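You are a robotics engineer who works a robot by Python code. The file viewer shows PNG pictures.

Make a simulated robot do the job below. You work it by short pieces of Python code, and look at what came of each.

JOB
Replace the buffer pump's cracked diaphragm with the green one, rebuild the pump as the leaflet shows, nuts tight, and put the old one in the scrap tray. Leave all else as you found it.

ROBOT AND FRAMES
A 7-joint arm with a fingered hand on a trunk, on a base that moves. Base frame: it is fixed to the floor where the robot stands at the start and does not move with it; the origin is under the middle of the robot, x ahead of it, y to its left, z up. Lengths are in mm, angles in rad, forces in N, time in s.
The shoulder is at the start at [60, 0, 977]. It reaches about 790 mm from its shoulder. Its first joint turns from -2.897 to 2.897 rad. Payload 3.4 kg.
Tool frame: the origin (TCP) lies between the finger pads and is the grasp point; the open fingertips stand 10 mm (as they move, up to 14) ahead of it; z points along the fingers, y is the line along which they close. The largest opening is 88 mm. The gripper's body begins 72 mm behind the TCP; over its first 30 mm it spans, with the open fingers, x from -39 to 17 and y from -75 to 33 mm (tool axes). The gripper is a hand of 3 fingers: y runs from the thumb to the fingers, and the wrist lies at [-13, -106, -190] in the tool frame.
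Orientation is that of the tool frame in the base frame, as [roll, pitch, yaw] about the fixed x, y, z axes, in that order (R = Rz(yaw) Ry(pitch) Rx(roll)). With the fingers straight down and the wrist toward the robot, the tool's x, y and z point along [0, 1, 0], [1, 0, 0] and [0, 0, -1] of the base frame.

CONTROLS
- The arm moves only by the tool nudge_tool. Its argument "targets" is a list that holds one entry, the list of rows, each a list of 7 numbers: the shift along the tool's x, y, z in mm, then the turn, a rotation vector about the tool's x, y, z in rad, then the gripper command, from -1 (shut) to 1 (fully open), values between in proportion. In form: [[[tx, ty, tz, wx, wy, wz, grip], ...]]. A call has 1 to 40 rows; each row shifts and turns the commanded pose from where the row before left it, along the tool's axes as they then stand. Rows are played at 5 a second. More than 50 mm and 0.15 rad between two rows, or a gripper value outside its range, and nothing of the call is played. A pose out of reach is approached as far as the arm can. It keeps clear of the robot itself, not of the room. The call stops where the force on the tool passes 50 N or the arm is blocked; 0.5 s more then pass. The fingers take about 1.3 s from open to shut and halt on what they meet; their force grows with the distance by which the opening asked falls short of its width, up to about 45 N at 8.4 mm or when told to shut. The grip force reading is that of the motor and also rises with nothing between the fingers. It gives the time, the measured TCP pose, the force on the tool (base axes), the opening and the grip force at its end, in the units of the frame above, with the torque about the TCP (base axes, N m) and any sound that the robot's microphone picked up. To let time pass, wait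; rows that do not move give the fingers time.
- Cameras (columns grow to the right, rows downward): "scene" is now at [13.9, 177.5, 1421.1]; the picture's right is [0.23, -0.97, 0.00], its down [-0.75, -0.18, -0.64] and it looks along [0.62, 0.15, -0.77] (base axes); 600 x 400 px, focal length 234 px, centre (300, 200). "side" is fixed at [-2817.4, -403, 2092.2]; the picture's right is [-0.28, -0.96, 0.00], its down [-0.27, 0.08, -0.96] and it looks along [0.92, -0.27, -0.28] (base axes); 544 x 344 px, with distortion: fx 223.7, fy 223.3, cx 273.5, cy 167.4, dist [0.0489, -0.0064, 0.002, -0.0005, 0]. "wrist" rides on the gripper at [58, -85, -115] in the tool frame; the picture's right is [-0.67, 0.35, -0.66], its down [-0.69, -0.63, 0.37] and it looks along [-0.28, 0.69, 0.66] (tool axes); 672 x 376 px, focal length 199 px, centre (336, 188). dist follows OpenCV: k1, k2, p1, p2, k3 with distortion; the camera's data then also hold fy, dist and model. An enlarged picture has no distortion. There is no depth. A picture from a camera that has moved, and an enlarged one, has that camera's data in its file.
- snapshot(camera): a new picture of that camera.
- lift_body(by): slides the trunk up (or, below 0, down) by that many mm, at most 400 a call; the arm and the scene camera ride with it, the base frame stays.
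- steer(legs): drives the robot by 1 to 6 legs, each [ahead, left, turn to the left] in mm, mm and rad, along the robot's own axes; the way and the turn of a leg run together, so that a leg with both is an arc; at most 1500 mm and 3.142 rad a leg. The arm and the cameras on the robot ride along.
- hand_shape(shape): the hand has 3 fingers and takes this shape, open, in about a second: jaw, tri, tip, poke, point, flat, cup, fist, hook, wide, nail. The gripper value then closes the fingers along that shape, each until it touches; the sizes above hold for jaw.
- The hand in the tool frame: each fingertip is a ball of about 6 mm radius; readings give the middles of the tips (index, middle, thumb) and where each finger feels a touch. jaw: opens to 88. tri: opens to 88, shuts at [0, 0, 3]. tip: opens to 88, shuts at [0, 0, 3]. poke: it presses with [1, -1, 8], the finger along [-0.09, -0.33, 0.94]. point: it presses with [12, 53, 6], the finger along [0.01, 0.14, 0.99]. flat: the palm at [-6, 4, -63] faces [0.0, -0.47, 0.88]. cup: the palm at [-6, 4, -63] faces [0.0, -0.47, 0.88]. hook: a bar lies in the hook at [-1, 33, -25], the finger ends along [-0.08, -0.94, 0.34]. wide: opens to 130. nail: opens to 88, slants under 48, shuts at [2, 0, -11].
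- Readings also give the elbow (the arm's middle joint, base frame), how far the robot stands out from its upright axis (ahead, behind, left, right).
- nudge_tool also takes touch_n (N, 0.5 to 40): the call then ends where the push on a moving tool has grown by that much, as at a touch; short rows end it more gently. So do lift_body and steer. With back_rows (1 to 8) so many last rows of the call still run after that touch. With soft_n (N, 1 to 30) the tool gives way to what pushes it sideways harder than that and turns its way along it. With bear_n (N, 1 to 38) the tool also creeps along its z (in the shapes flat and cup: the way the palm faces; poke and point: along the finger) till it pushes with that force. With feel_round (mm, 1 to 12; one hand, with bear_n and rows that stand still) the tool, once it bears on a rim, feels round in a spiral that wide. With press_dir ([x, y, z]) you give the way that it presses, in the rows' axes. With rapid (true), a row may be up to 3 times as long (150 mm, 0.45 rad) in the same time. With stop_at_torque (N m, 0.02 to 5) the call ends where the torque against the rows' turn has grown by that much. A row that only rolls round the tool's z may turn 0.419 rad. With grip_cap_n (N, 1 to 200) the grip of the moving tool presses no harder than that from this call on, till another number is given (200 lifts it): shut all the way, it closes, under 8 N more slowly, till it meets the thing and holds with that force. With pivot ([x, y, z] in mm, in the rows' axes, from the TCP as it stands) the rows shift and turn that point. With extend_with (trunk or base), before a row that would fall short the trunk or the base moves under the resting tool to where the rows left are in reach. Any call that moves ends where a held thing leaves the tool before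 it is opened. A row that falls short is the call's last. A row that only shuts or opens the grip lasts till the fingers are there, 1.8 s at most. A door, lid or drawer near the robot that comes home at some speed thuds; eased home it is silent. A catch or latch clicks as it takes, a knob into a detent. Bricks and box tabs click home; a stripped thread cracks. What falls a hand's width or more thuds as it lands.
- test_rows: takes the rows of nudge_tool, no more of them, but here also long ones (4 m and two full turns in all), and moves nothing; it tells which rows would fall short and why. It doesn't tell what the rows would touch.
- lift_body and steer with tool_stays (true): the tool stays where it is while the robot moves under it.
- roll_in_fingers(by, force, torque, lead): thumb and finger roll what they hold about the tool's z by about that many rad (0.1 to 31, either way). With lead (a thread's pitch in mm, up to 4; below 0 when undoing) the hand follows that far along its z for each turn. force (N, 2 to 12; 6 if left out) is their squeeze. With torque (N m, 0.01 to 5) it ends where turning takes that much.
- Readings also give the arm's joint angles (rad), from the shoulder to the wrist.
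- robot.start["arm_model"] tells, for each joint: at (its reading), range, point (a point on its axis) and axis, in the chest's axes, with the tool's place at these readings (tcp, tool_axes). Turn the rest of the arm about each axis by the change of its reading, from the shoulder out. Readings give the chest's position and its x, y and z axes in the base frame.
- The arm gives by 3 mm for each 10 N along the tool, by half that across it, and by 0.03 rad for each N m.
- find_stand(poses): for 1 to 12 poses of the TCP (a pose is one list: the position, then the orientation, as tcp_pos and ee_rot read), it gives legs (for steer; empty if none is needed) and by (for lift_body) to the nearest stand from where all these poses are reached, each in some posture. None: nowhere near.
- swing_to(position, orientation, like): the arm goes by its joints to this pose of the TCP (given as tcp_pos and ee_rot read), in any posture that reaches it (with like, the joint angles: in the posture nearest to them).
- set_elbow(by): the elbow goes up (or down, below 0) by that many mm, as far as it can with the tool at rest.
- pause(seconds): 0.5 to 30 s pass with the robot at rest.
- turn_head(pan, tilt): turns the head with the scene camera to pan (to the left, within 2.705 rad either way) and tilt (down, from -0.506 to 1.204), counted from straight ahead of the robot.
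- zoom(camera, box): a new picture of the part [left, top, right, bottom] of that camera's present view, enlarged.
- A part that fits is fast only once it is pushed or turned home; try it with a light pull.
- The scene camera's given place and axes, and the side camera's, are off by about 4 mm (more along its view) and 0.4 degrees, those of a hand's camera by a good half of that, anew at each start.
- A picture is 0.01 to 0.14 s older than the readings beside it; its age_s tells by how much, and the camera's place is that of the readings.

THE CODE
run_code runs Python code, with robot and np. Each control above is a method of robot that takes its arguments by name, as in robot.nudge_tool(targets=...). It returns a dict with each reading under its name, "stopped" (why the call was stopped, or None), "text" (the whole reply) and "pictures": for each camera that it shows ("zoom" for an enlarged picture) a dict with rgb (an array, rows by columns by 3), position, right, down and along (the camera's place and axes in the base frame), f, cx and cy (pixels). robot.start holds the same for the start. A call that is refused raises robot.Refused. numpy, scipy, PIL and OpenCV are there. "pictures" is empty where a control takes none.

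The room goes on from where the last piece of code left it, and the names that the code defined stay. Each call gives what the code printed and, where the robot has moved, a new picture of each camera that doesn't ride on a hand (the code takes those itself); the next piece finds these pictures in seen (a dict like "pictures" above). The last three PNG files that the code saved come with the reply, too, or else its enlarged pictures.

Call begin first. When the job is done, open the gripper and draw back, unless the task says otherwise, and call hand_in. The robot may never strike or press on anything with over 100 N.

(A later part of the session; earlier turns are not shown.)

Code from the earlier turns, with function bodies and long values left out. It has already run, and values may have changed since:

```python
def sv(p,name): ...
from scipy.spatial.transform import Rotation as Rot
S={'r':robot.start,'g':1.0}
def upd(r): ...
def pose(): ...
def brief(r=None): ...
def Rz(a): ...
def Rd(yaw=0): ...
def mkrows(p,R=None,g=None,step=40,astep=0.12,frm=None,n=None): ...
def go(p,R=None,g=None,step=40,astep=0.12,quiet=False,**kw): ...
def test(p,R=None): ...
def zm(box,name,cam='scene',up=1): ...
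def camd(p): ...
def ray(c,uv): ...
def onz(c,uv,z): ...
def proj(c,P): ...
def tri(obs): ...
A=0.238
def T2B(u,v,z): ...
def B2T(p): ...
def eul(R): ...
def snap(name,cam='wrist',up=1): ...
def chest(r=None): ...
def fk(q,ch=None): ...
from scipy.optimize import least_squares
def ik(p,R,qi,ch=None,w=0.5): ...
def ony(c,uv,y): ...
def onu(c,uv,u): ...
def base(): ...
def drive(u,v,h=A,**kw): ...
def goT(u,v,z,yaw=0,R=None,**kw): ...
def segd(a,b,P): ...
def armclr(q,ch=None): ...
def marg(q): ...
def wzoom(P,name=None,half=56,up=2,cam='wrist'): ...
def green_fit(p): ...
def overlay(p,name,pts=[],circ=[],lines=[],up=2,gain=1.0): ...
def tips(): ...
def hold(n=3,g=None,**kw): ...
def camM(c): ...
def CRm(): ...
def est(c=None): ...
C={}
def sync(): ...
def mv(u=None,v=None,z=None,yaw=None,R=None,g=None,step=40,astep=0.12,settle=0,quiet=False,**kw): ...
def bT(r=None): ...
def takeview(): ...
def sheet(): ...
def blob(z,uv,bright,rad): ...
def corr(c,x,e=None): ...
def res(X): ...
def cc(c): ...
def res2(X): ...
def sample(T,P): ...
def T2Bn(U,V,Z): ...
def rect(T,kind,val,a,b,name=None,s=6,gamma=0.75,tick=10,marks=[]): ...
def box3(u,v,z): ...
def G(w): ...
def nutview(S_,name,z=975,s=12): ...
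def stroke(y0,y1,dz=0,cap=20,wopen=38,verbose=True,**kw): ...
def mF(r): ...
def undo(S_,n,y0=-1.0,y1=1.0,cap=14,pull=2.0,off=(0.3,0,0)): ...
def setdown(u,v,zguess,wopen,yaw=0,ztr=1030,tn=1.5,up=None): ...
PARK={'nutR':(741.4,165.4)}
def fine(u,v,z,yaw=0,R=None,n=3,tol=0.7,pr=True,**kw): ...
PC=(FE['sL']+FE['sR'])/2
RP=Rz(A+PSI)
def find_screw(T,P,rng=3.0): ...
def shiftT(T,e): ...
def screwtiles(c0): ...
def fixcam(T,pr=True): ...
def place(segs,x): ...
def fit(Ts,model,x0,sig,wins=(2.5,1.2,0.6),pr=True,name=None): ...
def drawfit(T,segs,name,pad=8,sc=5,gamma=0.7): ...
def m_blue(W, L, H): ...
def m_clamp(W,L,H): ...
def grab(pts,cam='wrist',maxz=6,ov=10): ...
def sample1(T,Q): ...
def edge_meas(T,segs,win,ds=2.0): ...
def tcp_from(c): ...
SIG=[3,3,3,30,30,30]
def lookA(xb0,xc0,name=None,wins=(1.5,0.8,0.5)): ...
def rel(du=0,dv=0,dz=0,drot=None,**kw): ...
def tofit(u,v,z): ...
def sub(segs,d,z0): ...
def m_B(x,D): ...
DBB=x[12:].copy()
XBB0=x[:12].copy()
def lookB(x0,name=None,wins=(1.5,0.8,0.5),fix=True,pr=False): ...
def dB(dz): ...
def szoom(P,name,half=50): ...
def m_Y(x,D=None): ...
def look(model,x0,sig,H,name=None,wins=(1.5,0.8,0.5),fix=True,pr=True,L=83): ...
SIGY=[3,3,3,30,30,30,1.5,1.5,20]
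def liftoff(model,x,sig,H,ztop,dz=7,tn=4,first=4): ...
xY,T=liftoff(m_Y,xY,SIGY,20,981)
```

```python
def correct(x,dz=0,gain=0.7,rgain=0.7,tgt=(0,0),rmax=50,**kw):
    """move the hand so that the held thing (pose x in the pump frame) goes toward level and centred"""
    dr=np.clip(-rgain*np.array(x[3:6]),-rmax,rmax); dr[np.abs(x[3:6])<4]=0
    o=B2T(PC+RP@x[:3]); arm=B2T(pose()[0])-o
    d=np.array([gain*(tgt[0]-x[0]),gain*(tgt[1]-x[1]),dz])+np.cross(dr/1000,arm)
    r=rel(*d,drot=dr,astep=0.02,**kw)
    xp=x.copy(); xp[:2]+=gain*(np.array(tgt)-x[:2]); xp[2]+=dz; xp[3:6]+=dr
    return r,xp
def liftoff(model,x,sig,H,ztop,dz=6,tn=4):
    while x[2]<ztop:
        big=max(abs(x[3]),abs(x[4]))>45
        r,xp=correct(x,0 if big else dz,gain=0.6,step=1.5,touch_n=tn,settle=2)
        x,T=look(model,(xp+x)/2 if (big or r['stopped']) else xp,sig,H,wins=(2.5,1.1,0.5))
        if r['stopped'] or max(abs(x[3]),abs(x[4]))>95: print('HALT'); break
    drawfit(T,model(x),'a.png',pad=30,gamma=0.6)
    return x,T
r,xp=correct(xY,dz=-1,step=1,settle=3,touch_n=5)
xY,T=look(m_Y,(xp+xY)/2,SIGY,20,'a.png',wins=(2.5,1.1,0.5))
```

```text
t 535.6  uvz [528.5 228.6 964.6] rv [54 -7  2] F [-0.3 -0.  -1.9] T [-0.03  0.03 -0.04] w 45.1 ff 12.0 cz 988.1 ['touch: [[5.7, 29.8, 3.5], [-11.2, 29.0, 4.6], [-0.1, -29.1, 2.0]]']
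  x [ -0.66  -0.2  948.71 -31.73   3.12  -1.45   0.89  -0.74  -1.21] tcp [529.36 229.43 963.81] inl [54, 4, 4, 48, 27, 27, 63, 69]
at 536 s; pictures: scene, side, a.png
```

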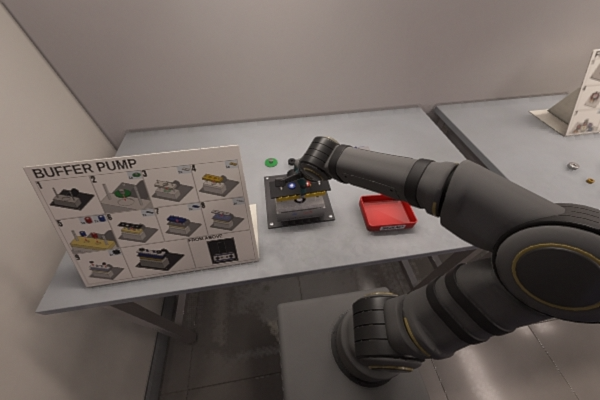

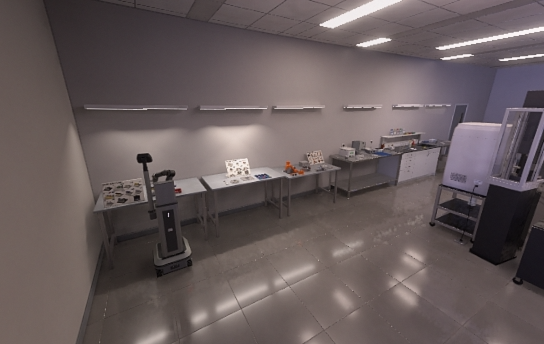

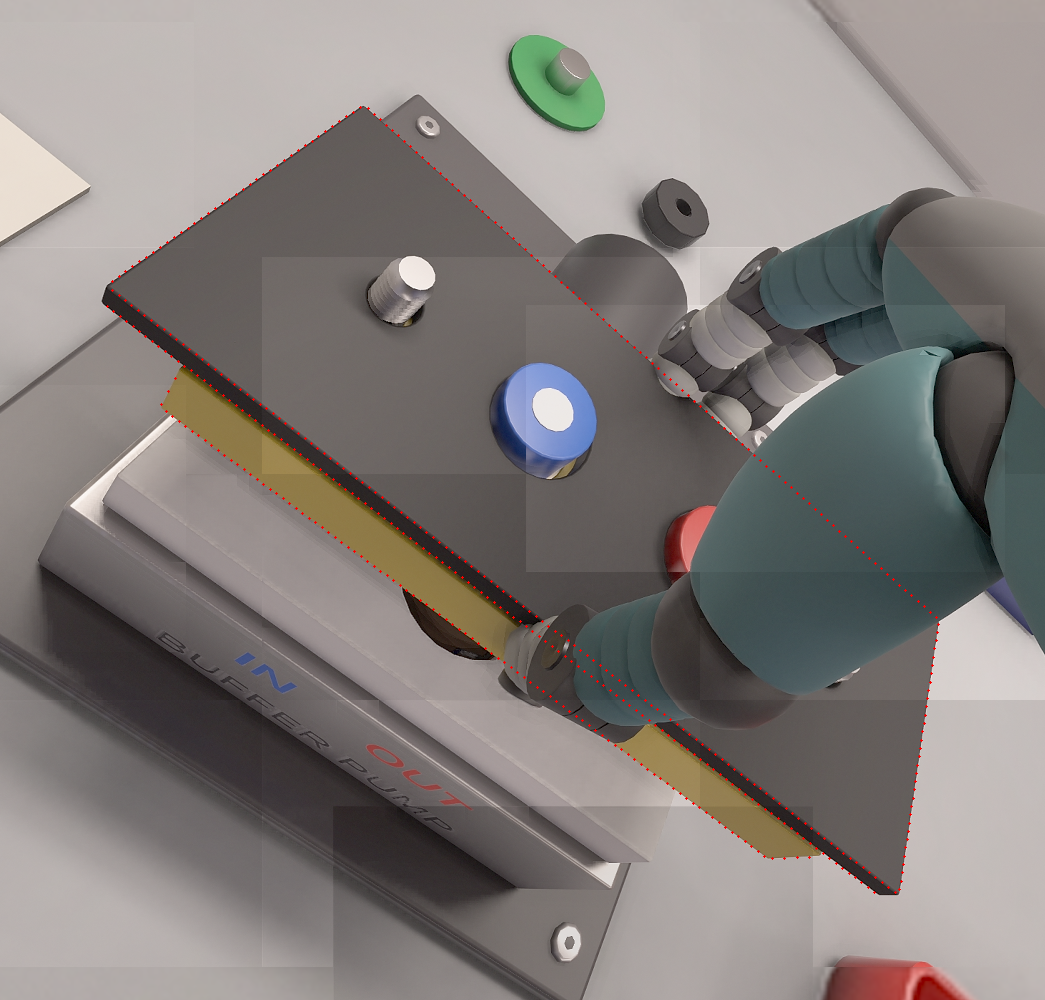

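```python
r,xp=correct(xY,gain=1.0,rgain=0.9,tgt=(0.6,-0.5),settle=3,step=0.7); xY,T=look(m_Y,xp,SIGY,20,wins=(2,1,0.5))
if np.hypot(*xY[6:8])>0.6:
    r,xp=correct(xY,gain=1.0,tgt=0.9*xY[6:8]/np.hypot(*xY[6:8]),settle=3,step=0.7); xY,T=look(m_Y,xp,SIGY,20,wins=(2,1,0.5))
xY,T=liftoff(m_Y,xY,SIGY,20,981)
```

```text
t 536.9  uvz [528.9 227.9 965.2] rv [83 -2  4] F [-2.5  1.2 -1.9] T [-0.03  0.01  0.04] w 45.0 ff 11.9 cz 988.1 ['touch: [[5.6, 27.7, 2.8], [-10.5, 28.5, 4.9], [0.1, -30.1, 2.5]]']
  x [  0.04  -0.74 948.96 -35.56   4.8   -3.27   0.57  -0.4    1.65] tcp [530.44 228.58 964.24] inl [53, 4, 0, 47, 27, 27, 68, 69]
t 538.0  uvz [529.8 228.6 964.9] rv [104  -6   7] F [-2.8  3.  -2.4] T [-0.01  0.03 -0.03] w 45.0 ff 11.9 cz 988.1 ['touch: [[5.4, 28.2, 2.6], [-9.6, 27.6, 4.7], [-0.3, -29.2, 2.2]]']
  x [  0.12  -0.88 948.96 -34.91   0.11  -3.73   0.62  -0.32   2.99] tcp [530.88 228.04 964.22] inl [54, 4, 0, 48, 27, 27, 66, 68]
t 539.4  uvz [530.9 228.2 970.3] rv [130 -12   4] F [-2.2 -0.1 -2.5] T [-0.02  0.    0.01] w 44.9 ff 12.3 cz 988.1 ['touch: [[4.7, 27.7, 2.7], [-11.7, 27.2, 4.4], [-1.3, -30.7, 3.6]]']
  x [  0.23  -0.68 953.89   2.69  -3.72   1.58   0.55   0.05  -2.29] tcp [531.36 227.92 970.01] inl [55, 4, 4, 47, 27, 27, 68, 69]
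t 541.0  uvz [529.8 229.4 975.5] rv [130 -12   4] F [-2.1 -0.1 -2.8] T [ 0.02  0.04 -0.01] w 44.9 ff 11.8 cz 988.1 ['touch: [[4.2, 26.6, 4.1], [-11.3, 26.6, 5.5], [-0.9, -31.4, 3.0]]']
  x [  0.22   0.03 959.33   0.94  -5.03   3.06   0.65  -0.24  -3.62] tcp [531.43 228.73 975.39] inl [56, 4, 4, 47, 27, 27, 67, 70]
t 542.4  uvz [529.8 229.5 982.6] rv [131  -3   4] F [-1.9 -0.5 -2. ] T [-0.03  0.01 -0.02] w 44.7 ff 12.2 cz 988.1 ['touch: [[4.9, 27.6, 3.1], [-11.4, 27.2, 5.5], [0.6, -30.7, 2.7]]']
  x [ -0.25  -0.05 966.49   0.55   2.99   8.54   1.24  -0.2   -0.31] tcp [531.35 228.89 981.88] inl [56, 4, 1, 46, 27, 27, 66, 69]
t 544.0  uvz [531.  228.6 987.5] rv [133  -2  -3] F [-2.8  1.4 -2.7] T [-0.03  0.02  0.02] w 43.3 ff 11.9 cz 988.1 ['touch: [[5.7, 26.6, 0.6], [-12.0, 28.0, 10.3], [-1.3, -30.0, 1.5]]']
  x [  0.54  -0.29 971.49 -67.23 -62.42  17.74   2.7    0.48 -14.04] tcp [531.63 228.85 988.17] inl [61, 2, 1, 46, 27, 3, 16, 22]
t 545.8  uvz [531.3 228.4 987.1] rv [176  38 -16] F [-0.1  0.4 -0.4] T [-0.03  0.01  0.02] w 38.0 ff 12.3 cz 988.1 ['touch: [[6.2, 29.6, -6.5], [-9.1, 30.4, -10.5], [0.6, -28.6, -1.9]]']
  x [  2.32  -0.43 972.92 -23.09 -74.4   70.7    3.04   0.39 -45.66] tcp [532.02 228.79 987.47] inl [14, 0, 0, 8, 27, 2, 17, 20]
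t 547.2  uvz [530.7 228.4 989.2] rv [193  83 -69] F [ 0.  -0.5 -0.5] T [-0.01  0.02 -0.01] w 38.0 ff 11.7 cz 988.1 ['touch: [[6.0, 30.5, -7.1], [-9.6, 30.8, -10.9], [-1.3, -26.6, -2.2]]']
  x [   4.29    1.29  964.52  -60.15 -341.47   20.11   10.29    0.75  -29.8 ] tcp [531.   227.66 988.72] inl [11, 0, 0, 49, 1, 0, 62, 63]
HALT
at 547 s; pictures: scene, side, a.png
```

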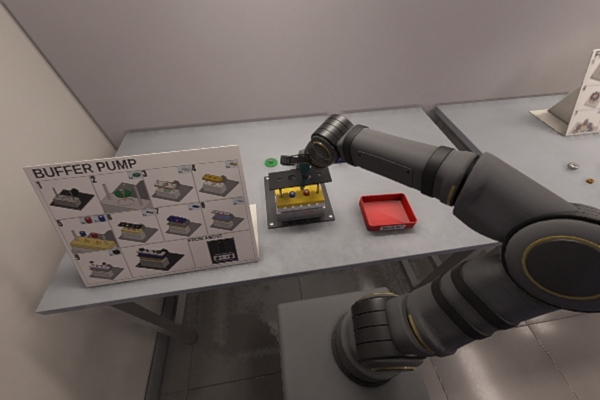

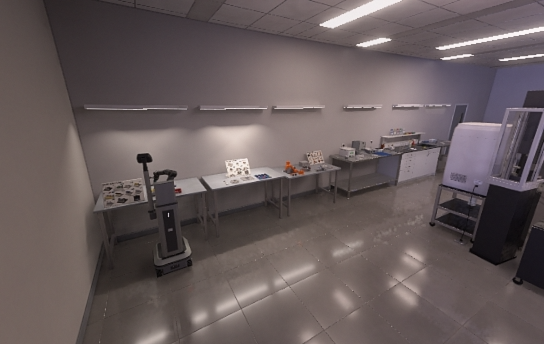

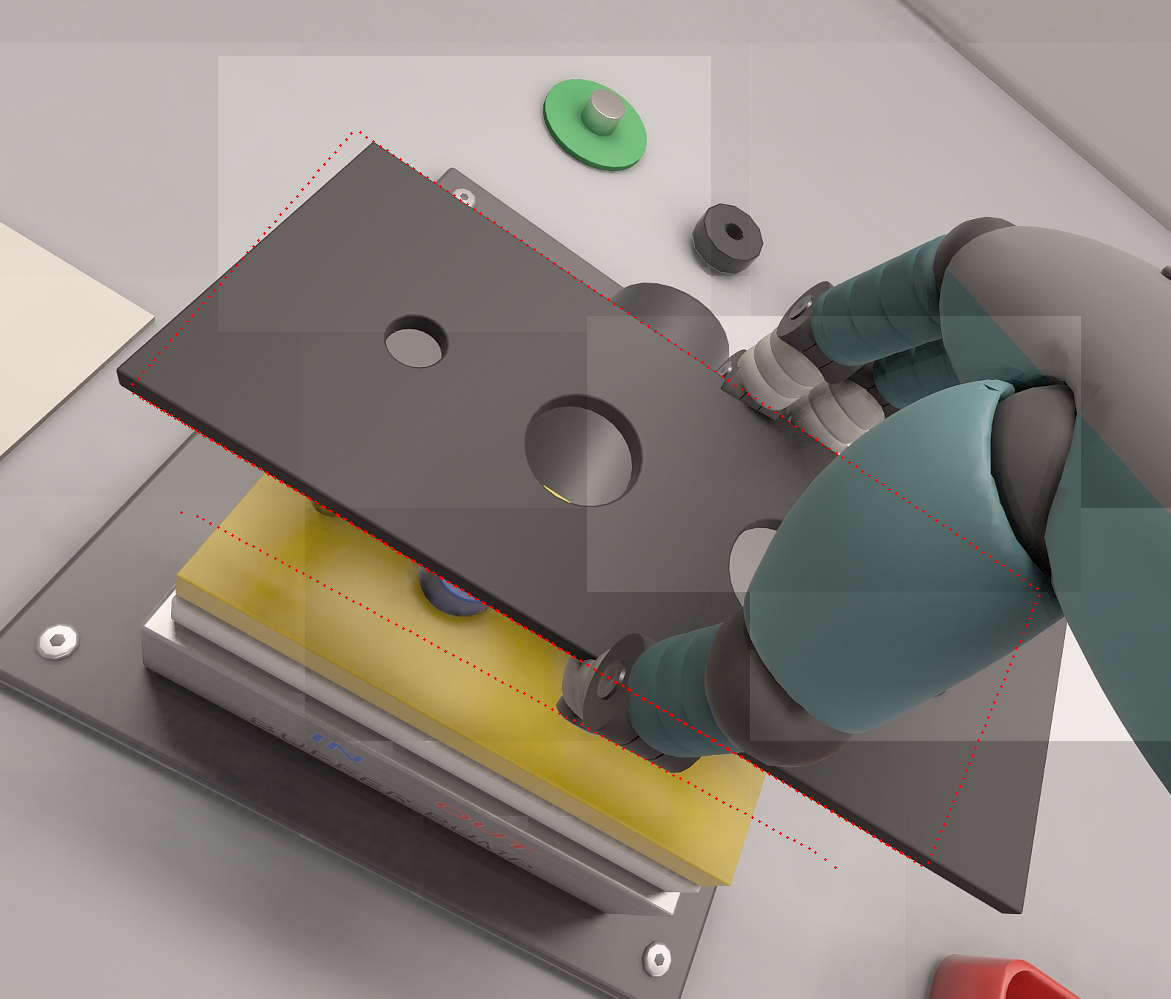

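```python
szoom(T2B(529,232,945),'b.png',half=45)
def m_G(x):
    W,L,Hw,Hy,Wg,Lg,Hg=DBB; w,l=Wg/2,Lg/2
    return place([((w,l-1,Hg),(w,-l+1,Hg)),((-w+1,l,Hg),(w-1,l,Hg)),((-w+1,-l,Hg),(w-1,-l,Hg)),((-w,l-1,0),(-w,-l+1,0)),((-w,l-1,Hg),(-w,-l+1,Hg))],x)
def drawmap(T,segs,pad,sc=5):
    uv=proj(T[0],np.array(segs).reshape(-1,3)); lo=uv.min(0)-pad; hi=uv.max(0)+pad; sc=min(sc,1300/(hi[0]-lo[0]),1000/(hi[1]-lo[1])); return lambda p: lo+np.array(p)/sc
mp=drawmap(T,m_Y(xY),30)
w,l,Hg=DBB[4]/2,DBB[5]/2,DBB[6]
def pnp(c,obj,uvs,x0):
    f=lambda x:(proj(c,np.array([a for a,b in place([(o,o) for o in obj],x)]))-np.array(uvs)).ravel()
    s=least_squares(f,x0); return s.x,np.abs(s.fun).max()
xG,e=pnp(T[0],[(w,l,Hg),(-w,l,Hg),(-w,-l,Hg),(-w,l,0)],[mp((375,143)),mp((118,371)),mp((1022,912)),mp((119,383))],[0,0,988,0,-100,0]); print(xG,e)
xG,T=look(m_G,xG,SIG,6,'a.png',wins=(2,1,0.5))
```

```text
[  3.38  -1.97 992.44 -21.91   9.76  -6.8 ] 0.4676316584430822
  x [  3.62  -1.05 992.73 -53.63 -28.25 -18.33] tcp [531.   227.66 988.72] inl [45, 27, 26, 65, 59]
at 547 s; pictures: b.png, a.png
```

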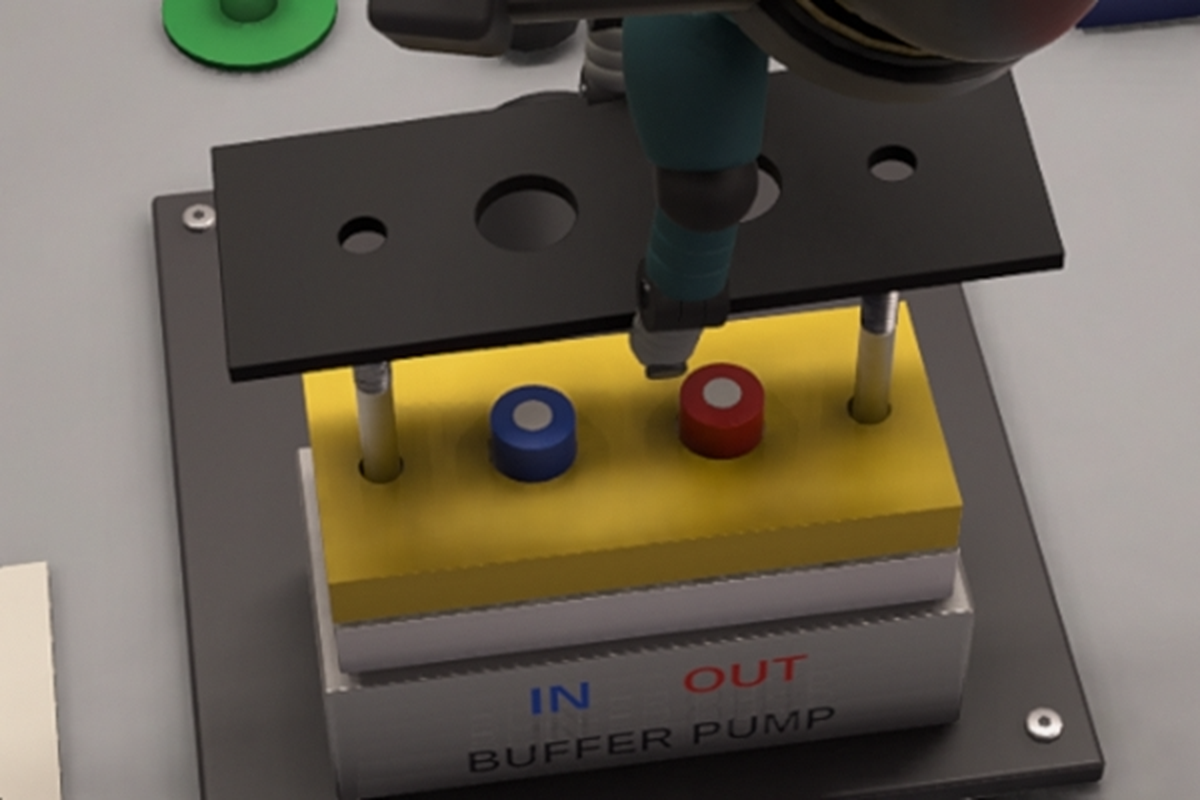

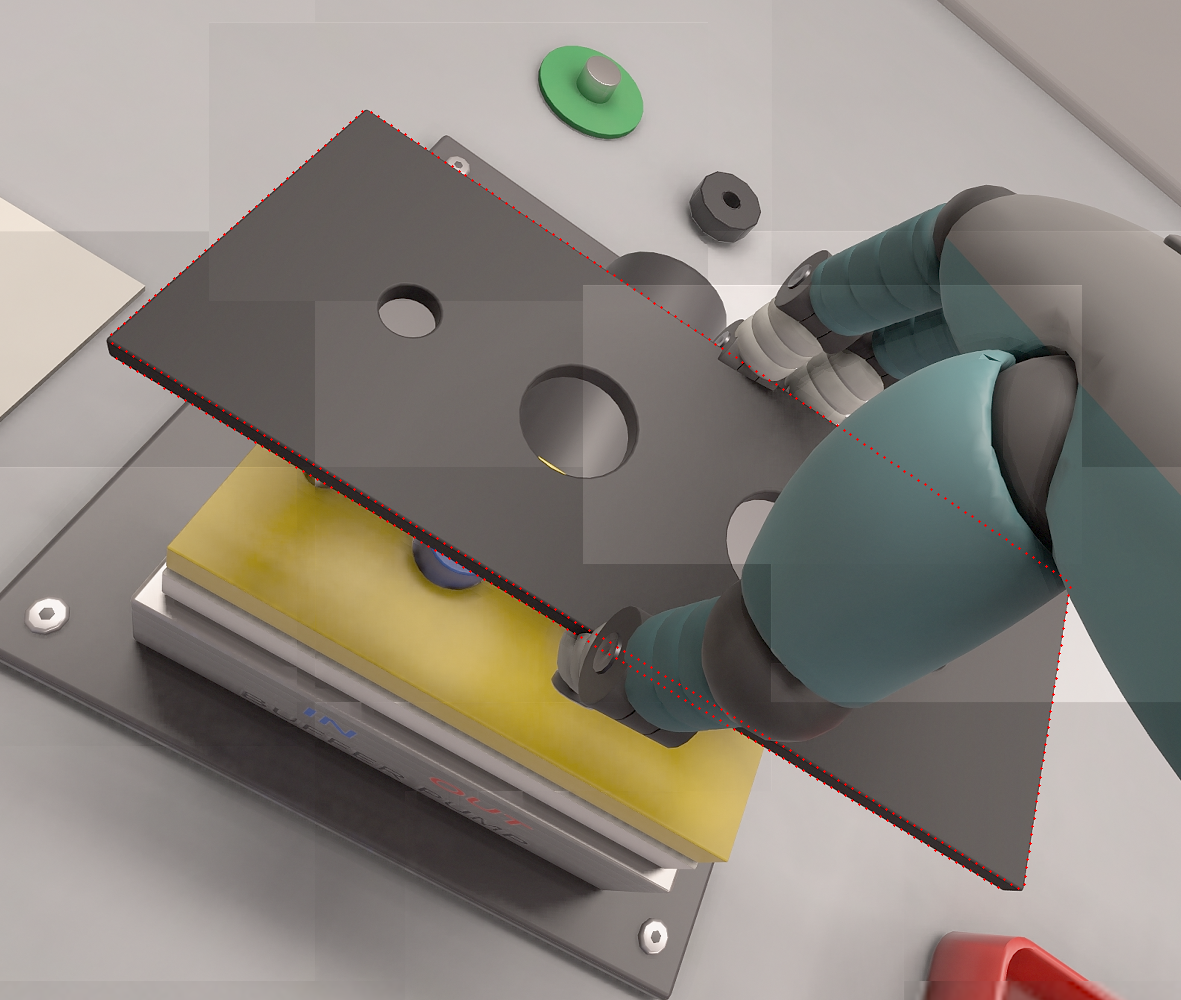

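```python
def follow(x,p0,R0_,p1,R1):
    """pose x of a held thing after the commanded hand pose goes from (p0,R0_) to (p1,R1)"""
    D=R1@R0_.T; t=PC+RP@x[:3]; R=RP@Rot.from_rotvec(x[3:6]/1000).as_matrix()
    y=x.copy(); y[:3]=RP.T@(p1+D@(t-p0)-PC); y[3:6]=Rot.from_matrix(RP.T@D@R).as_rotvec()*1000; return y
sync(); p0,R0_=C['p'].copy(),C['R'].copy()
rel(dz=15,drot=(40,20,15),step=5,astep=0.02,quiet=True)
tg=B2T(C['p'])+[742-532.7,196.4-230.5,0]
mv(tg[0],tg[1],step=14,quiet=True); mv(z=885,step=12,settle=2)
xG=follow(xG,p0,R0_,C['p'],C['R']); print(xG,tofit(742,196.4,864))
xG,T=look(m_G,xG,SIG,6,'a.png',wins=(4,2,1,0.5),fix=False)
```

```text
t 554.5  uvz [740.1 195.3 882.9] rv [231 106 -60] F [-0.1 -0.2 -0.8] T [-0.01  0.02 -0.01] w 38.2 ff 8.2 cz 988.8 ['touch: [[6.4, 30.6, -7.4], [-9.5, 30.1, -10.9], [-1.4, -26.2, -1.5]]']
[213.02 -34.76 888.75 -13.65  -8.19  -3.36] [213.02 -34.71 864.     0.     0.     0.  ]
  x [210.98 -34.28 889.8  -37.31  -8.69   1.88] tcp [740.22 194.89 882.4 ] inl [48, 27, 16, 10, 67]
at 555 s; pictures: scene, side, a.png
```

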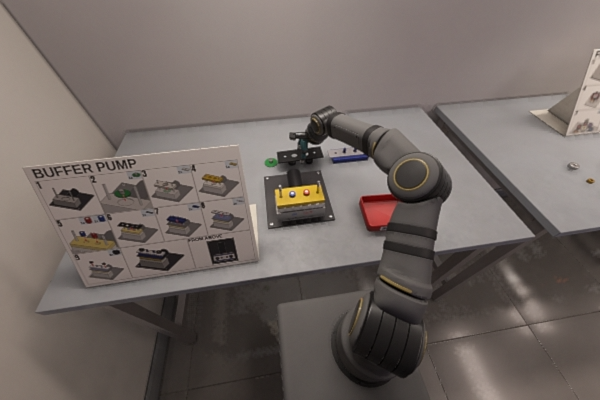

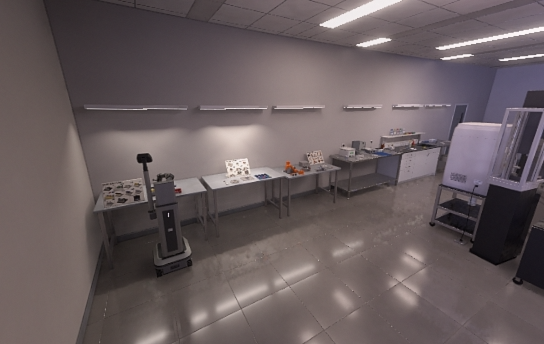

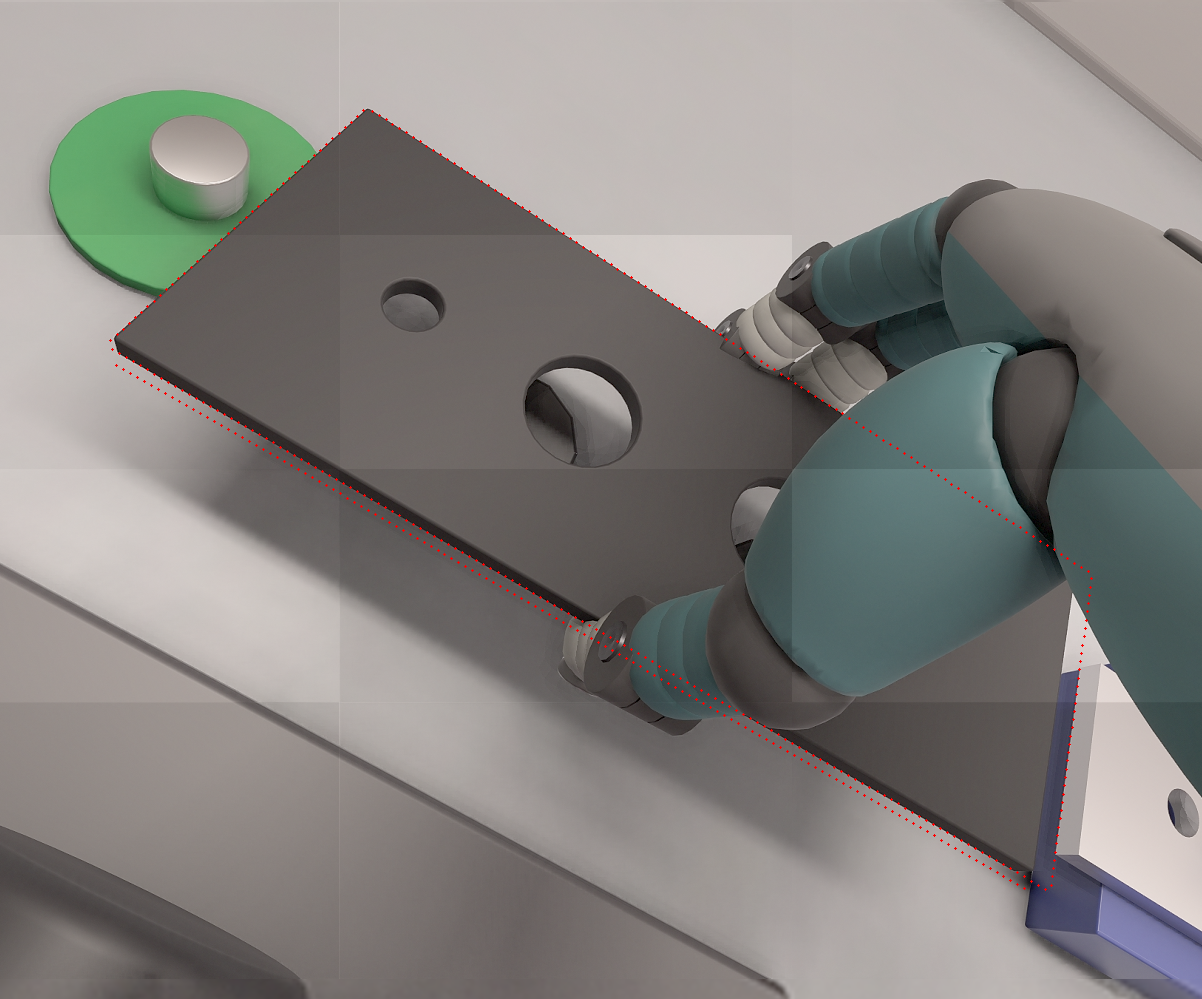

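```python
r=rel(1.5,0,-28,step=1.5,touch_n=1.5); print(r.get('touch'))
z=wzoom(pose()[0],'b.png',half=140)
hold(2,g=-1,grip_cap_n=4); hold(1,g=G(56)); hold(1,g=G(74)); hold(2); bT()
mv(z=930,step=8,quiet=True); mv(742,196,930,R=Rd(A),settle=2)
xG,T=look(m_G,tofit(742,196.4,863),[5,5,1,5,5,50],6,'a.png',wins=(4,2,1,0.5),fix=False)
```

```text
t 558.2 stopped in row 16: the force on the tool changed by as much as was ask uvz [741.2 192.9 864.4] rv [229 105 -61] F [-0.8 -0.8  0.1] T [-0.01  0.   -0.02] w 38.2 ff 9.0 cz 988.5 ['touch: [[6.9, 29.7, -6.9], [-9.2, 30.8, -11.9], [-0.7, -26.6, -1.4]]']
[[6.9, 29.7, -6.9], [-9.2, 30.8, -11.9], [-0.7, -26.6, -1.4]]
t 563.0  uvz [742.5 194.1 866.2] rv [228  97 -59] F [1.  0.3 4.1] T [-0.06 -0.17  0.02] w 73.2 ff 0.1 cz 988.5 ['touch: [-, [-13.4, 42.7, 8.5], -]']
t 566.6  uvz [743.7 196.2 929.4] rv [ 1  0 -2] F [-0.3 -0.1 -0.2] T [-0.01  0.    0.03] w 74.1 ff 0.1 cz 988.5 
  x [213.89 -34.23 865.26   2.   -46.31   4.27] tcp [742.85 196.55 929.67] inl [68, 24, 7, 1, 73]
at 567 s; pictures: scene, side, b.png, a.png
```

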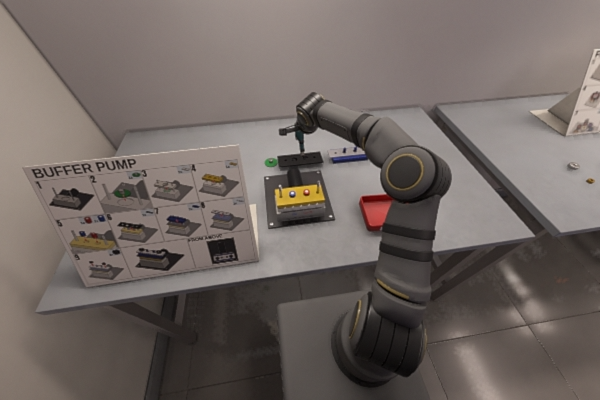

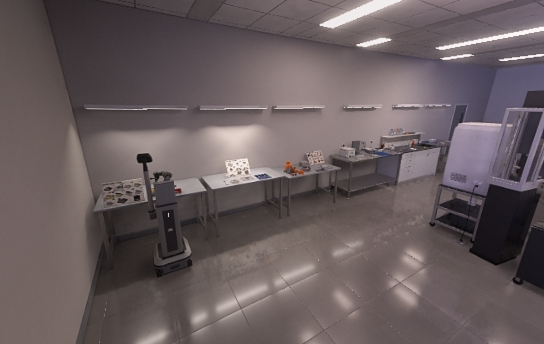

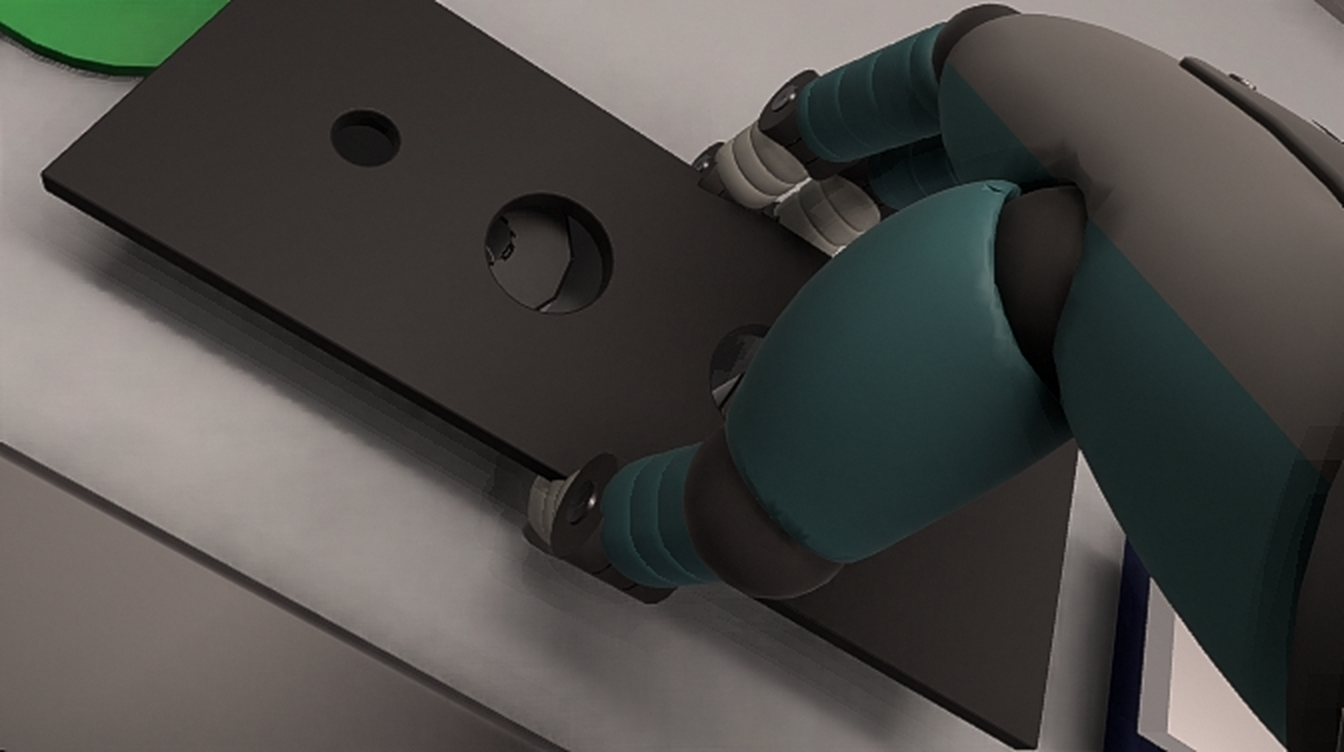

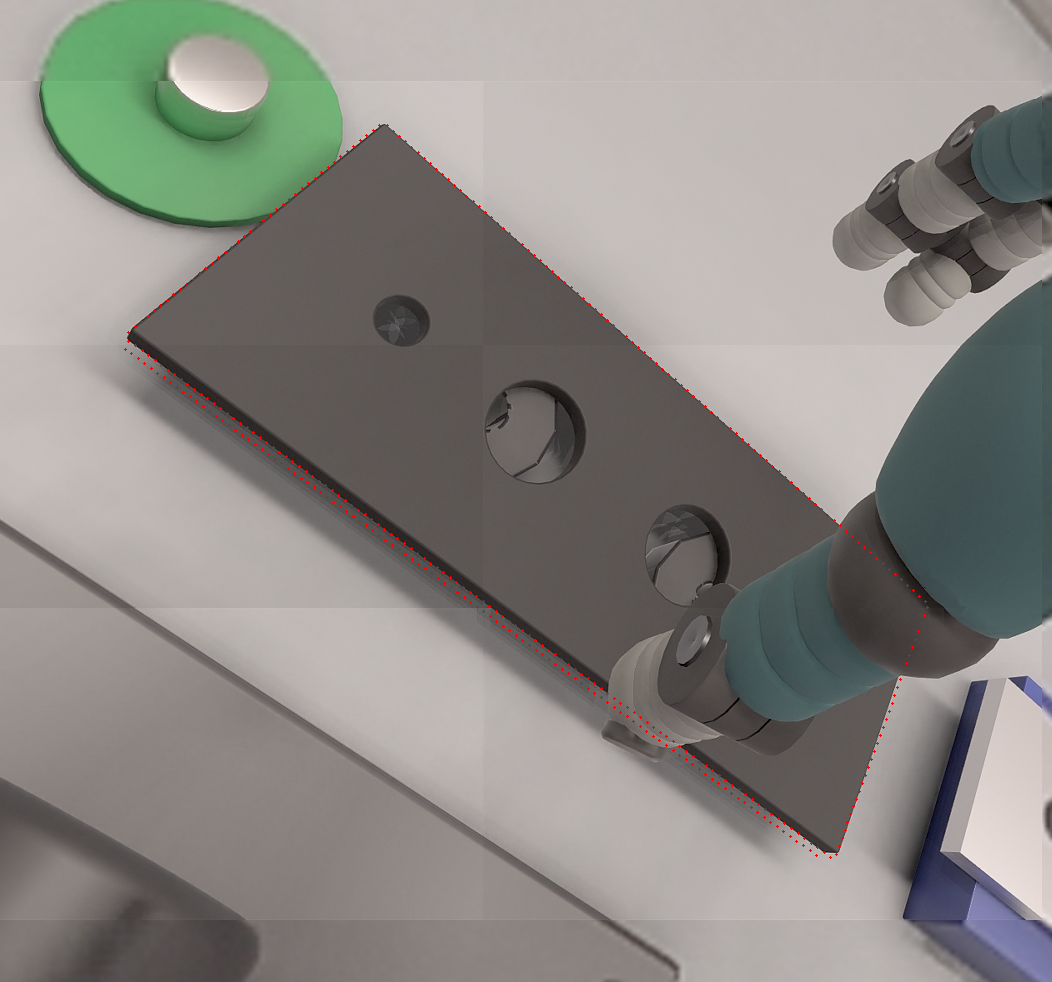

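```python
def m_box(W,L,H,x,top=True):
    w,l=W/2,L/2
    sg=[((w,l-1,H),(w,-l+1,H)),((-w+1,l,H),(w-1,l,H)),((-w+1,-l,H),(w-1,-l,H)),((-w,l-1,0),(-w,-l+1,0)),((-w,l,1),(-w,l,H-1)),((-w,-l,1),(-w,-l,H-1))]
    if top: sg.append(((-w,l-1,H),(-w,-l+1,H)))
    return place(sg,x)
PARK['G']=xG.copy()
mv(z=1020,quiet=True); mv(529,231.5,1020,g=G(74),quiet=True); fine(529,231.5,985); T1=fixcam(grab(box3((497,562),(160,305),(898,935))))
mv(z=932,step=6,touch_n=3,settle=2,quiet=True); fine(529.2,231.5,924)
T2=fixcam(grab(box3((497,562),(160,305),(898,935))))
x=fit([T1,T2],lambda x:m_box(*x[6:9],x),[0,0,915.5,0,0,0,57.3,131.5,13.8],[2,2,.3,1,1,20,.5,.5,.3],wins=(2,1,0.5)); print(x)
DY=x[6:].copy(); xY=x[:6].copy(); m_Y1=lambda x:m_box(*DY,x)
drawfit(T2,m_Y1(xY),'a.png',pad=25); print(B2T(tcp_from(T2[0])[0]))
```

```text
fine [529.22 232.63 984.6 ] rv [-7.  2.  5.]
fix [('FL', 115), ('FR', 132), ('BL', 79), ('BR', 79)] e [ 0.81 -0.58  0.23] [-0.4 -0.9  0.5] res 0.3
fine [529.18 230.79 923.86] rv [ 2.  1. -2.]
fix [('FL', 120), ('FR', 128), ('BL', 72)] e [1.45 0.37 0.67] [-1.   0.8 -0.3] res 0.5
inl 399/435 per edge [(93, 0.0), (39, -0.03), (28, 0.01), (113, 0.01), (10, 0.09), (10, -0.02), (110, 0.01)]
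[  0.68   0.23 915.09  -1.42  -0.3    0.04  57.81 131.8   13.79]
[530.35 230.93 924.2 ]
at 578 s; pictures: scene, side, a.png
```

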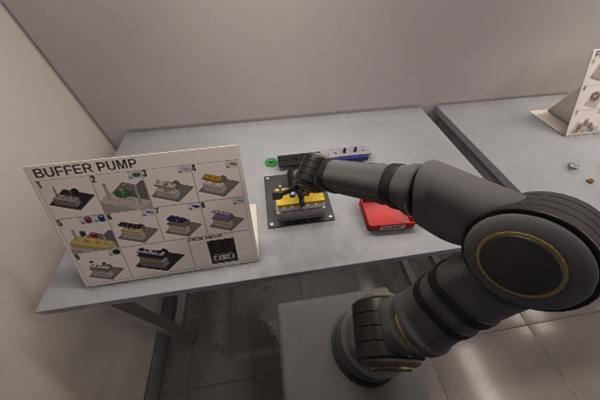

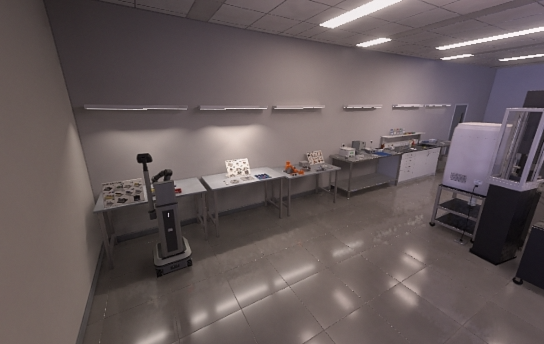

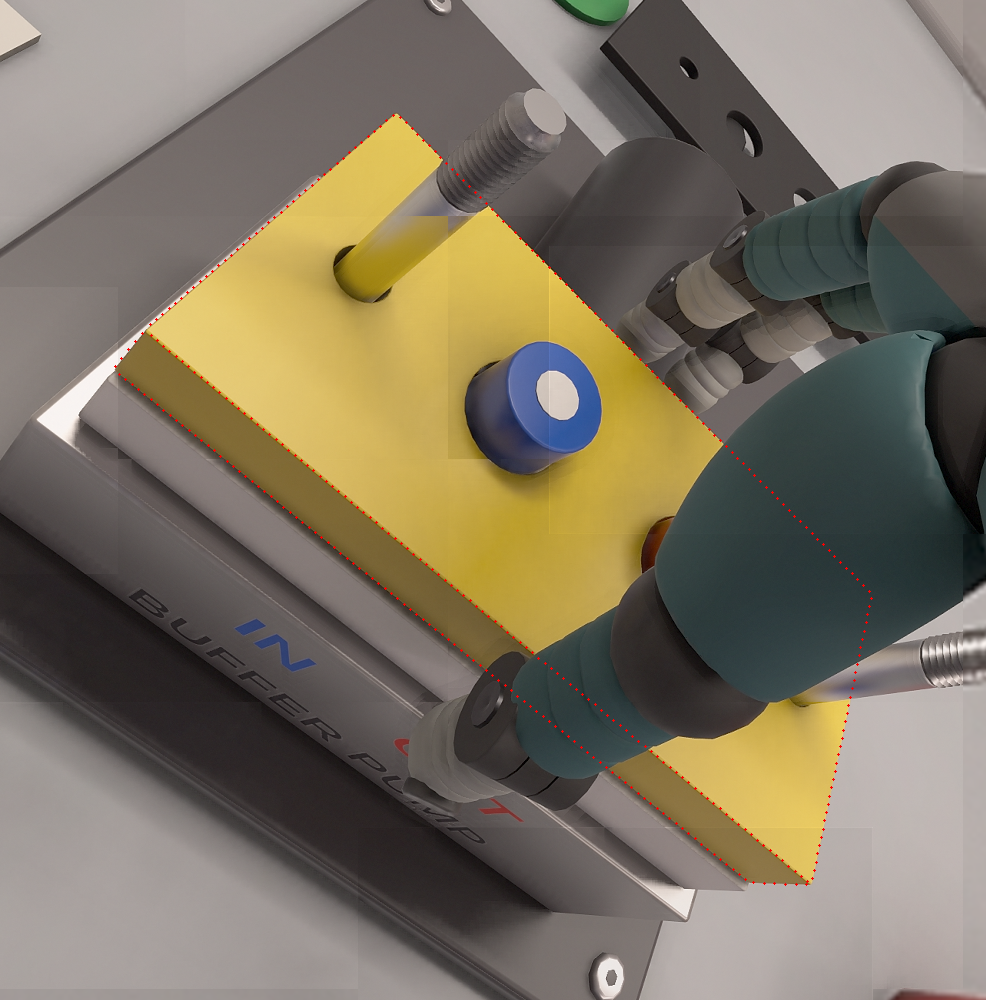

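```python
rel(-0.5,1.0,-0.8,settle=2,quiet=True)
hold(1,g=G(62)); hold(1,g=-1,grip_cap_n=22); hold(3); bT()
xY,T=look(m_Y1,xY,SIG,24,wins=(1.5,0.8,0.5))
def inhand(x,T):
    p,R=tcp_from(T[0]); return R.T@(PC+RP@x[:3]-p)
def liftoff(model,x,sig,H,ztop,dz=6,tn=4,maxslip=4.0,L=70):
    z0=None;k=0
    while x[2]<ztop:
        big=max(abs(x[3]),abs(x[4]))>45
        r,xp=correct(x,0 if big else (4 if k==0 else dz),gain=0.6,rgain=0.5 if k else 0,step=1.5,touch_n=tn+(2 if k==0 else 0),settle=2)
        x,T=look(model,(xp+x)/2 if (big or r['stopped'] or k==0) else xp,sig,H,wins=(2.0,1.0,0.5),L=L); k+=1
        h=inhand(x,T); z0=h[2] if z0 is None else z0; print('      in hand',h.round(1))
        if r['stopped'] or max(abs(x[3]),abs(x[4]))>80 or h[2]-z0>maxslip or k>20: print('HALT'); break
    drawfit(T,model(x),'a.png',pad=30,gamma=0.6)
    return x,T
print(inhand(xY,T))
xY,T=liftoff(m_Y1,xY,SIG,24,945,maxslip=2.5)
```

```text
t 581.9  uvz [528.4 231.7 923.1] rv [ 2 -1 -3] F [ 0.5 -0.1 -0.2] T [ 0.04 -0.04  0.02] w 42.8 ff 21.9 cz 987.8 ['touch: [[5.6, 28.3, 2.6], [-8.4, 28.2, 2.6], [-0.4, -30.3, 1.9]]']
  x [ -0.25   0.67 915.02  -2.1   -1.11  -5.21] tcp [529.53 231.95 922.9 ] inl [36, 27, 19, 52, 5, 5, 56]
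[ 0.33 -0.72  7.88]
t 583.2  uvz [528.5 232.1 926.8] rv [ 0  2 -2] F [-0.3 -0.2 -1.3] T [0.   0.01 0.03] w 42.6 ff 21.6 cz 987.8 ['touch: [[5.2, 27.9, 3.1], [-8.6, 28.9, 3.1], [0.0, -29.9, 2.0]]']
  x [  0.83   0.04 918.4  -22.14   3.13  -0.83] tcp [530.99 231.38 926.38] inl [36, 26, 17, 54, 5, 5, 56]
      in hand [ 0.3 -1.1  8. ]
t 584.8  uvz [530.3 231.3 933.7] rv [11 -2  0] F [-0.8 -1.5 -2.1] T [-0.01  0.    0.08] w 42.1 ff 22.1 cz 987.8 ['touch: [[5.0, 28.4, 3.3], [-8.8, 28.3, 2.8], [1.1, -29.3, 2.1]]']
  x [  0.12   0.62 924.92  -7.     4.09 -12.48] tcp [530.48 231.56 932.9 ] inl [35, 27, 18, 51, 5, 5, 55]
      in hand [ 0.6 -1.3  8. ]
t 586.4  uvz [528.7 231.6 938.8] rv [18 -5 12] F [ 0.6 -1.5 -2. ] T [0.   0.02 0.04] w 42.1 ff 21.9 cz 987.8 ['touch: [[5.0, 28.3, 2.7], [-10.0, 28.5, 2.6], [0.9, -29.2, 1.9]]']
  x [ -0.6    0.81 930.49  31.38   1.21  -2.81] tcp [529.64 231.61 938.49] inl [31, 27, 17, 54, 5, 5, 54]
      in hand [ 0.7 -1.2  8. ]
t 588.0  uvz [530.  229.4 945.1] rv [ 0 -1 11] F [ 0.2 -0.5 -1. ] T [-0.01  0.    0.05] w 42.1 ff 21.9 cz 987.8 ['touch: [[4.8, 28.8, 2.7], [-9.6, 27.1, 2.1], [1.2, -30.0, 2.1]]']
  x [ -0.2   -0.09 936.73 -14.66   0.67 -12.33] tcp [530.04 230.47 944.79] inl [36, 27, 21, 53, 5, 5, 53]
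      in hand [ 1.1 -1.2  8. ]
t 589.6  uvz [529.4 230.4 951.8] rv [ 9 -4 16] F [ 1.  -0.2 -1.4] T [-0.02  0.04  0.02] w 42.0 ff 21.9 cz 987.8 ['touch: [[4.1, 27.5, 3.1], [-8.5, 27.4, 2.7], [0.9, -30.2, 1.8]]']
  x [ -0.01  -0.42 942.6  -27.35  -1.21 -15.58] tcp [530.28 230.76 950.77] inl [37, 27, 19, 51, 5, 5, 54]
      in hand [ 0.4 -1.3  8.2]
t 591.0  uvz [529.6 231.2 957.9] rv [22  0 20] F [-0.3  1.8 -1.7] T [-0.   -0.02  0.02] w 42.0 ff 22.4 cz 987.8 ['touch: [[3.5, 28.3, 2.7], [-9.6, 27.3, 3.6], [0.1, -30.1, 2.0]]']
  x [  0.39  -0.8  948.68 -34.98   6.28   5.66] tcp [530.82 230.31 956.91] inl [39, 27, 20, 51, 5, 5, 54]
      in hand [ 0.3 -1.3  8.2]
at 591 s; pictures: scene, side, a.png
```

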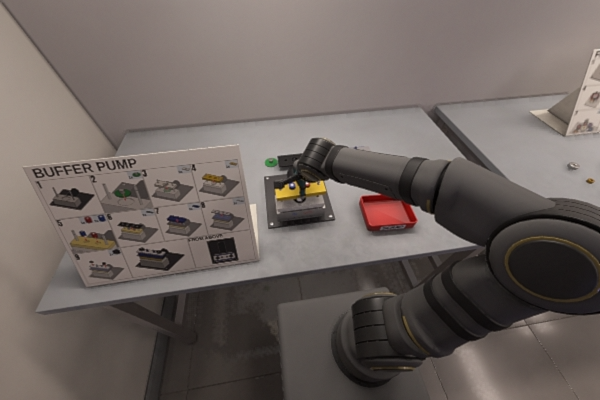

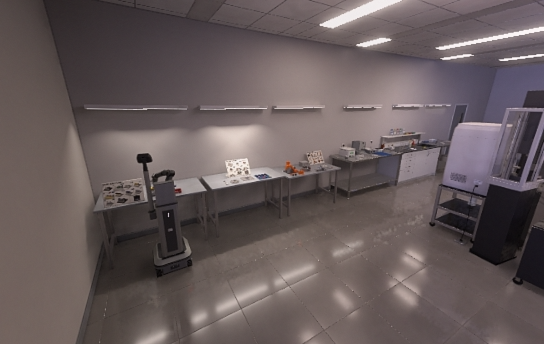

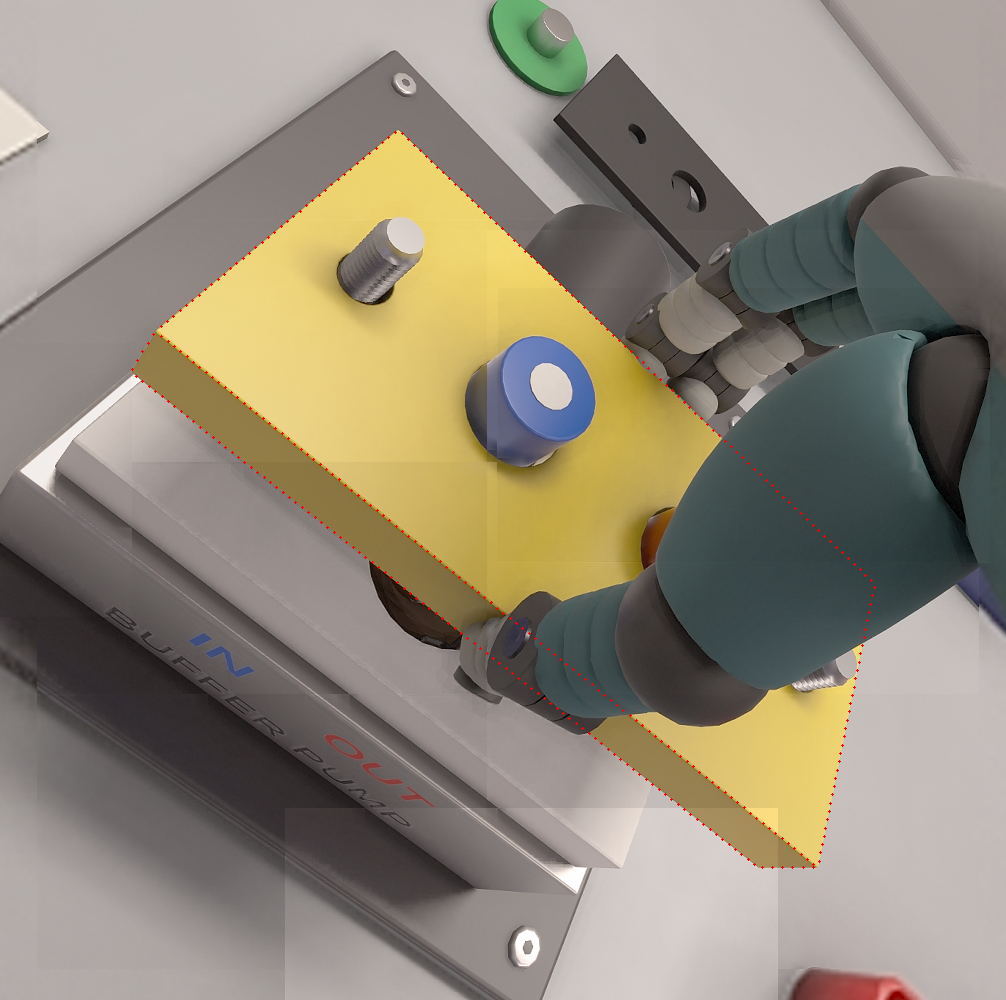

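```python
xY,T=liftoff(m_Y1,xY,SIG,24,982,maxslip=2.5)
```

```text
t 592.2  uvz [529.5 230.9 961.9] rv [22  0 20] F [ 0.3  0.2 -1.2] T [ 0.01 -0.03 -0.02] w 42.0 ff 22.0 cz 987.8 ['touch: [[4.4, 28.4, 2.5], [-8.5, 26.8, 3.2], [-0.2, -29.6, 2.1]]']
  x [ -0.4   -0.45 953.31 -12.86   6.18   5.06] tcp [529.99 230.75 961.51] inl [39, 27, 20, 53, 5, 5, 54]
      in hand [ 0.3 -1.3  8.2]
t 593.8  uvz [528.8 232.  968.5] rv [31 -7 17] F [ 0.5 -0.1 -1.6] T [ 0.01 -0.   -0.01] w 42.1 ff 21.6 cz 987.8 ['touch: [[3.6, 27.9, 3.1], [-8.6, 27.3, 3.0], [0.0, -29.8, 2.6]]']
  x [ -0.65   0.32 959.5   -3.    -5.82   0.01] tcp [529.65 231.29 967.76] inl [36, 27, 21, 53, 5, 5, 53]
      in hand [ 0.4 -1.3  8.3]
t 595.4  uvz [529.7 231.3 973.8] rv [32  0 18] F [-0.7 -0.1 -1.1] T [ 0.02 -0.    0.  ] w 42.1 ff 22.2 cz 987.8 ['touch: [[4.3, 29.0, 2.9], [-9.1, 26.6, 2.9], [1.5, -29.9, 1.6]]']
  x [  0.16   0.68 965.2   -3.66   1.83  -3.15] tcp [530.52 231.59 973.47] inl [37, 27, 20, 54, 5, 5, 52]
      in hand [ 0.5 -1.3  8.3]
t 597.0  uvz [531.2 231.6 979.9] rv [28  0 20] F [-1.1  0.3 -1.6] T [-0.02  0.05  0.01] w 42.2 ff 22.2 cz 987.8 ['touch: [[4.8, 27.5, 2.5], [-9.4, 26.6, 2.7], [1.2, -29.9, 3.4]]']
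  x [  0.88   0.09 971.24 -20.2    1.67  -0.56] tcp [531.33 231.08 979.62] inl [36, 27, 21, 55, 5, 5, 53]
      in hand [ 0.4 -1.4  8.4]
t 598.7  uvz [528.5 230.8 985.8] rv [38 -2 19] F [-0.1 -0.1 -1.4] T [-0.02 -0.01  0.  ] w 42.2 ff 21.7 cz 987.8 ['touch: [[4.2, 27.7, 2.9], [-9.6, 27.3, 3.3], [1.5, -30.3, 3.1]]']
  x [ -0.77   0.25 976.61   2.91  -1.    -4.4 ] tcp [529.55 231.08 984.96] inl [34, 27, 20, 52, 5, 5, 53]
      in hand [ 0.5 -1.3  8.4]
t 600.2  uvz [530.7 231.1 991.1] rv [38 -2 19] F [ 0.5 -0.1 -1.2] T [-0.04 -0.02  0.01] w 42.2 ff 21.6 cz 987.8 ['touch: [[4.4, 28.3, 2.6], [-8.6, 26.9, 3.3], [0.4, -30.9, 3.0]]']
  x [  0.35   0.37 981.93   3.24  -0.06  -4.88] tcp [530.68 231.2  990.3 ] inl [35, 27, 21, 53, 5, 5, 53]
      in hand [ 0.5 -1.3  8.4]
t 601.8  uvz [530.4 229.3 998.7] rv [38 -2 19] F [-0.2  0.1 -1. ] T [ 0.02 -0.    0.01] w 42.2 ff 21.8 cz 987.8 ['touch: [[2.7, 27.9, 3.0], [-9.1, 26.8, 3.5], [0.7, -29.7, 2.7]]']
  x [  0.3   -0.86 989.2    3.71  -0.44  -4.6 ] tcp [530.63 229.96 997.55] inl [35, 27, 20, 52, 5, 5, 53]
      in hand [ 0.5 -1.3  8.4]
at 602 s; pictures: scene, side, a.png
```

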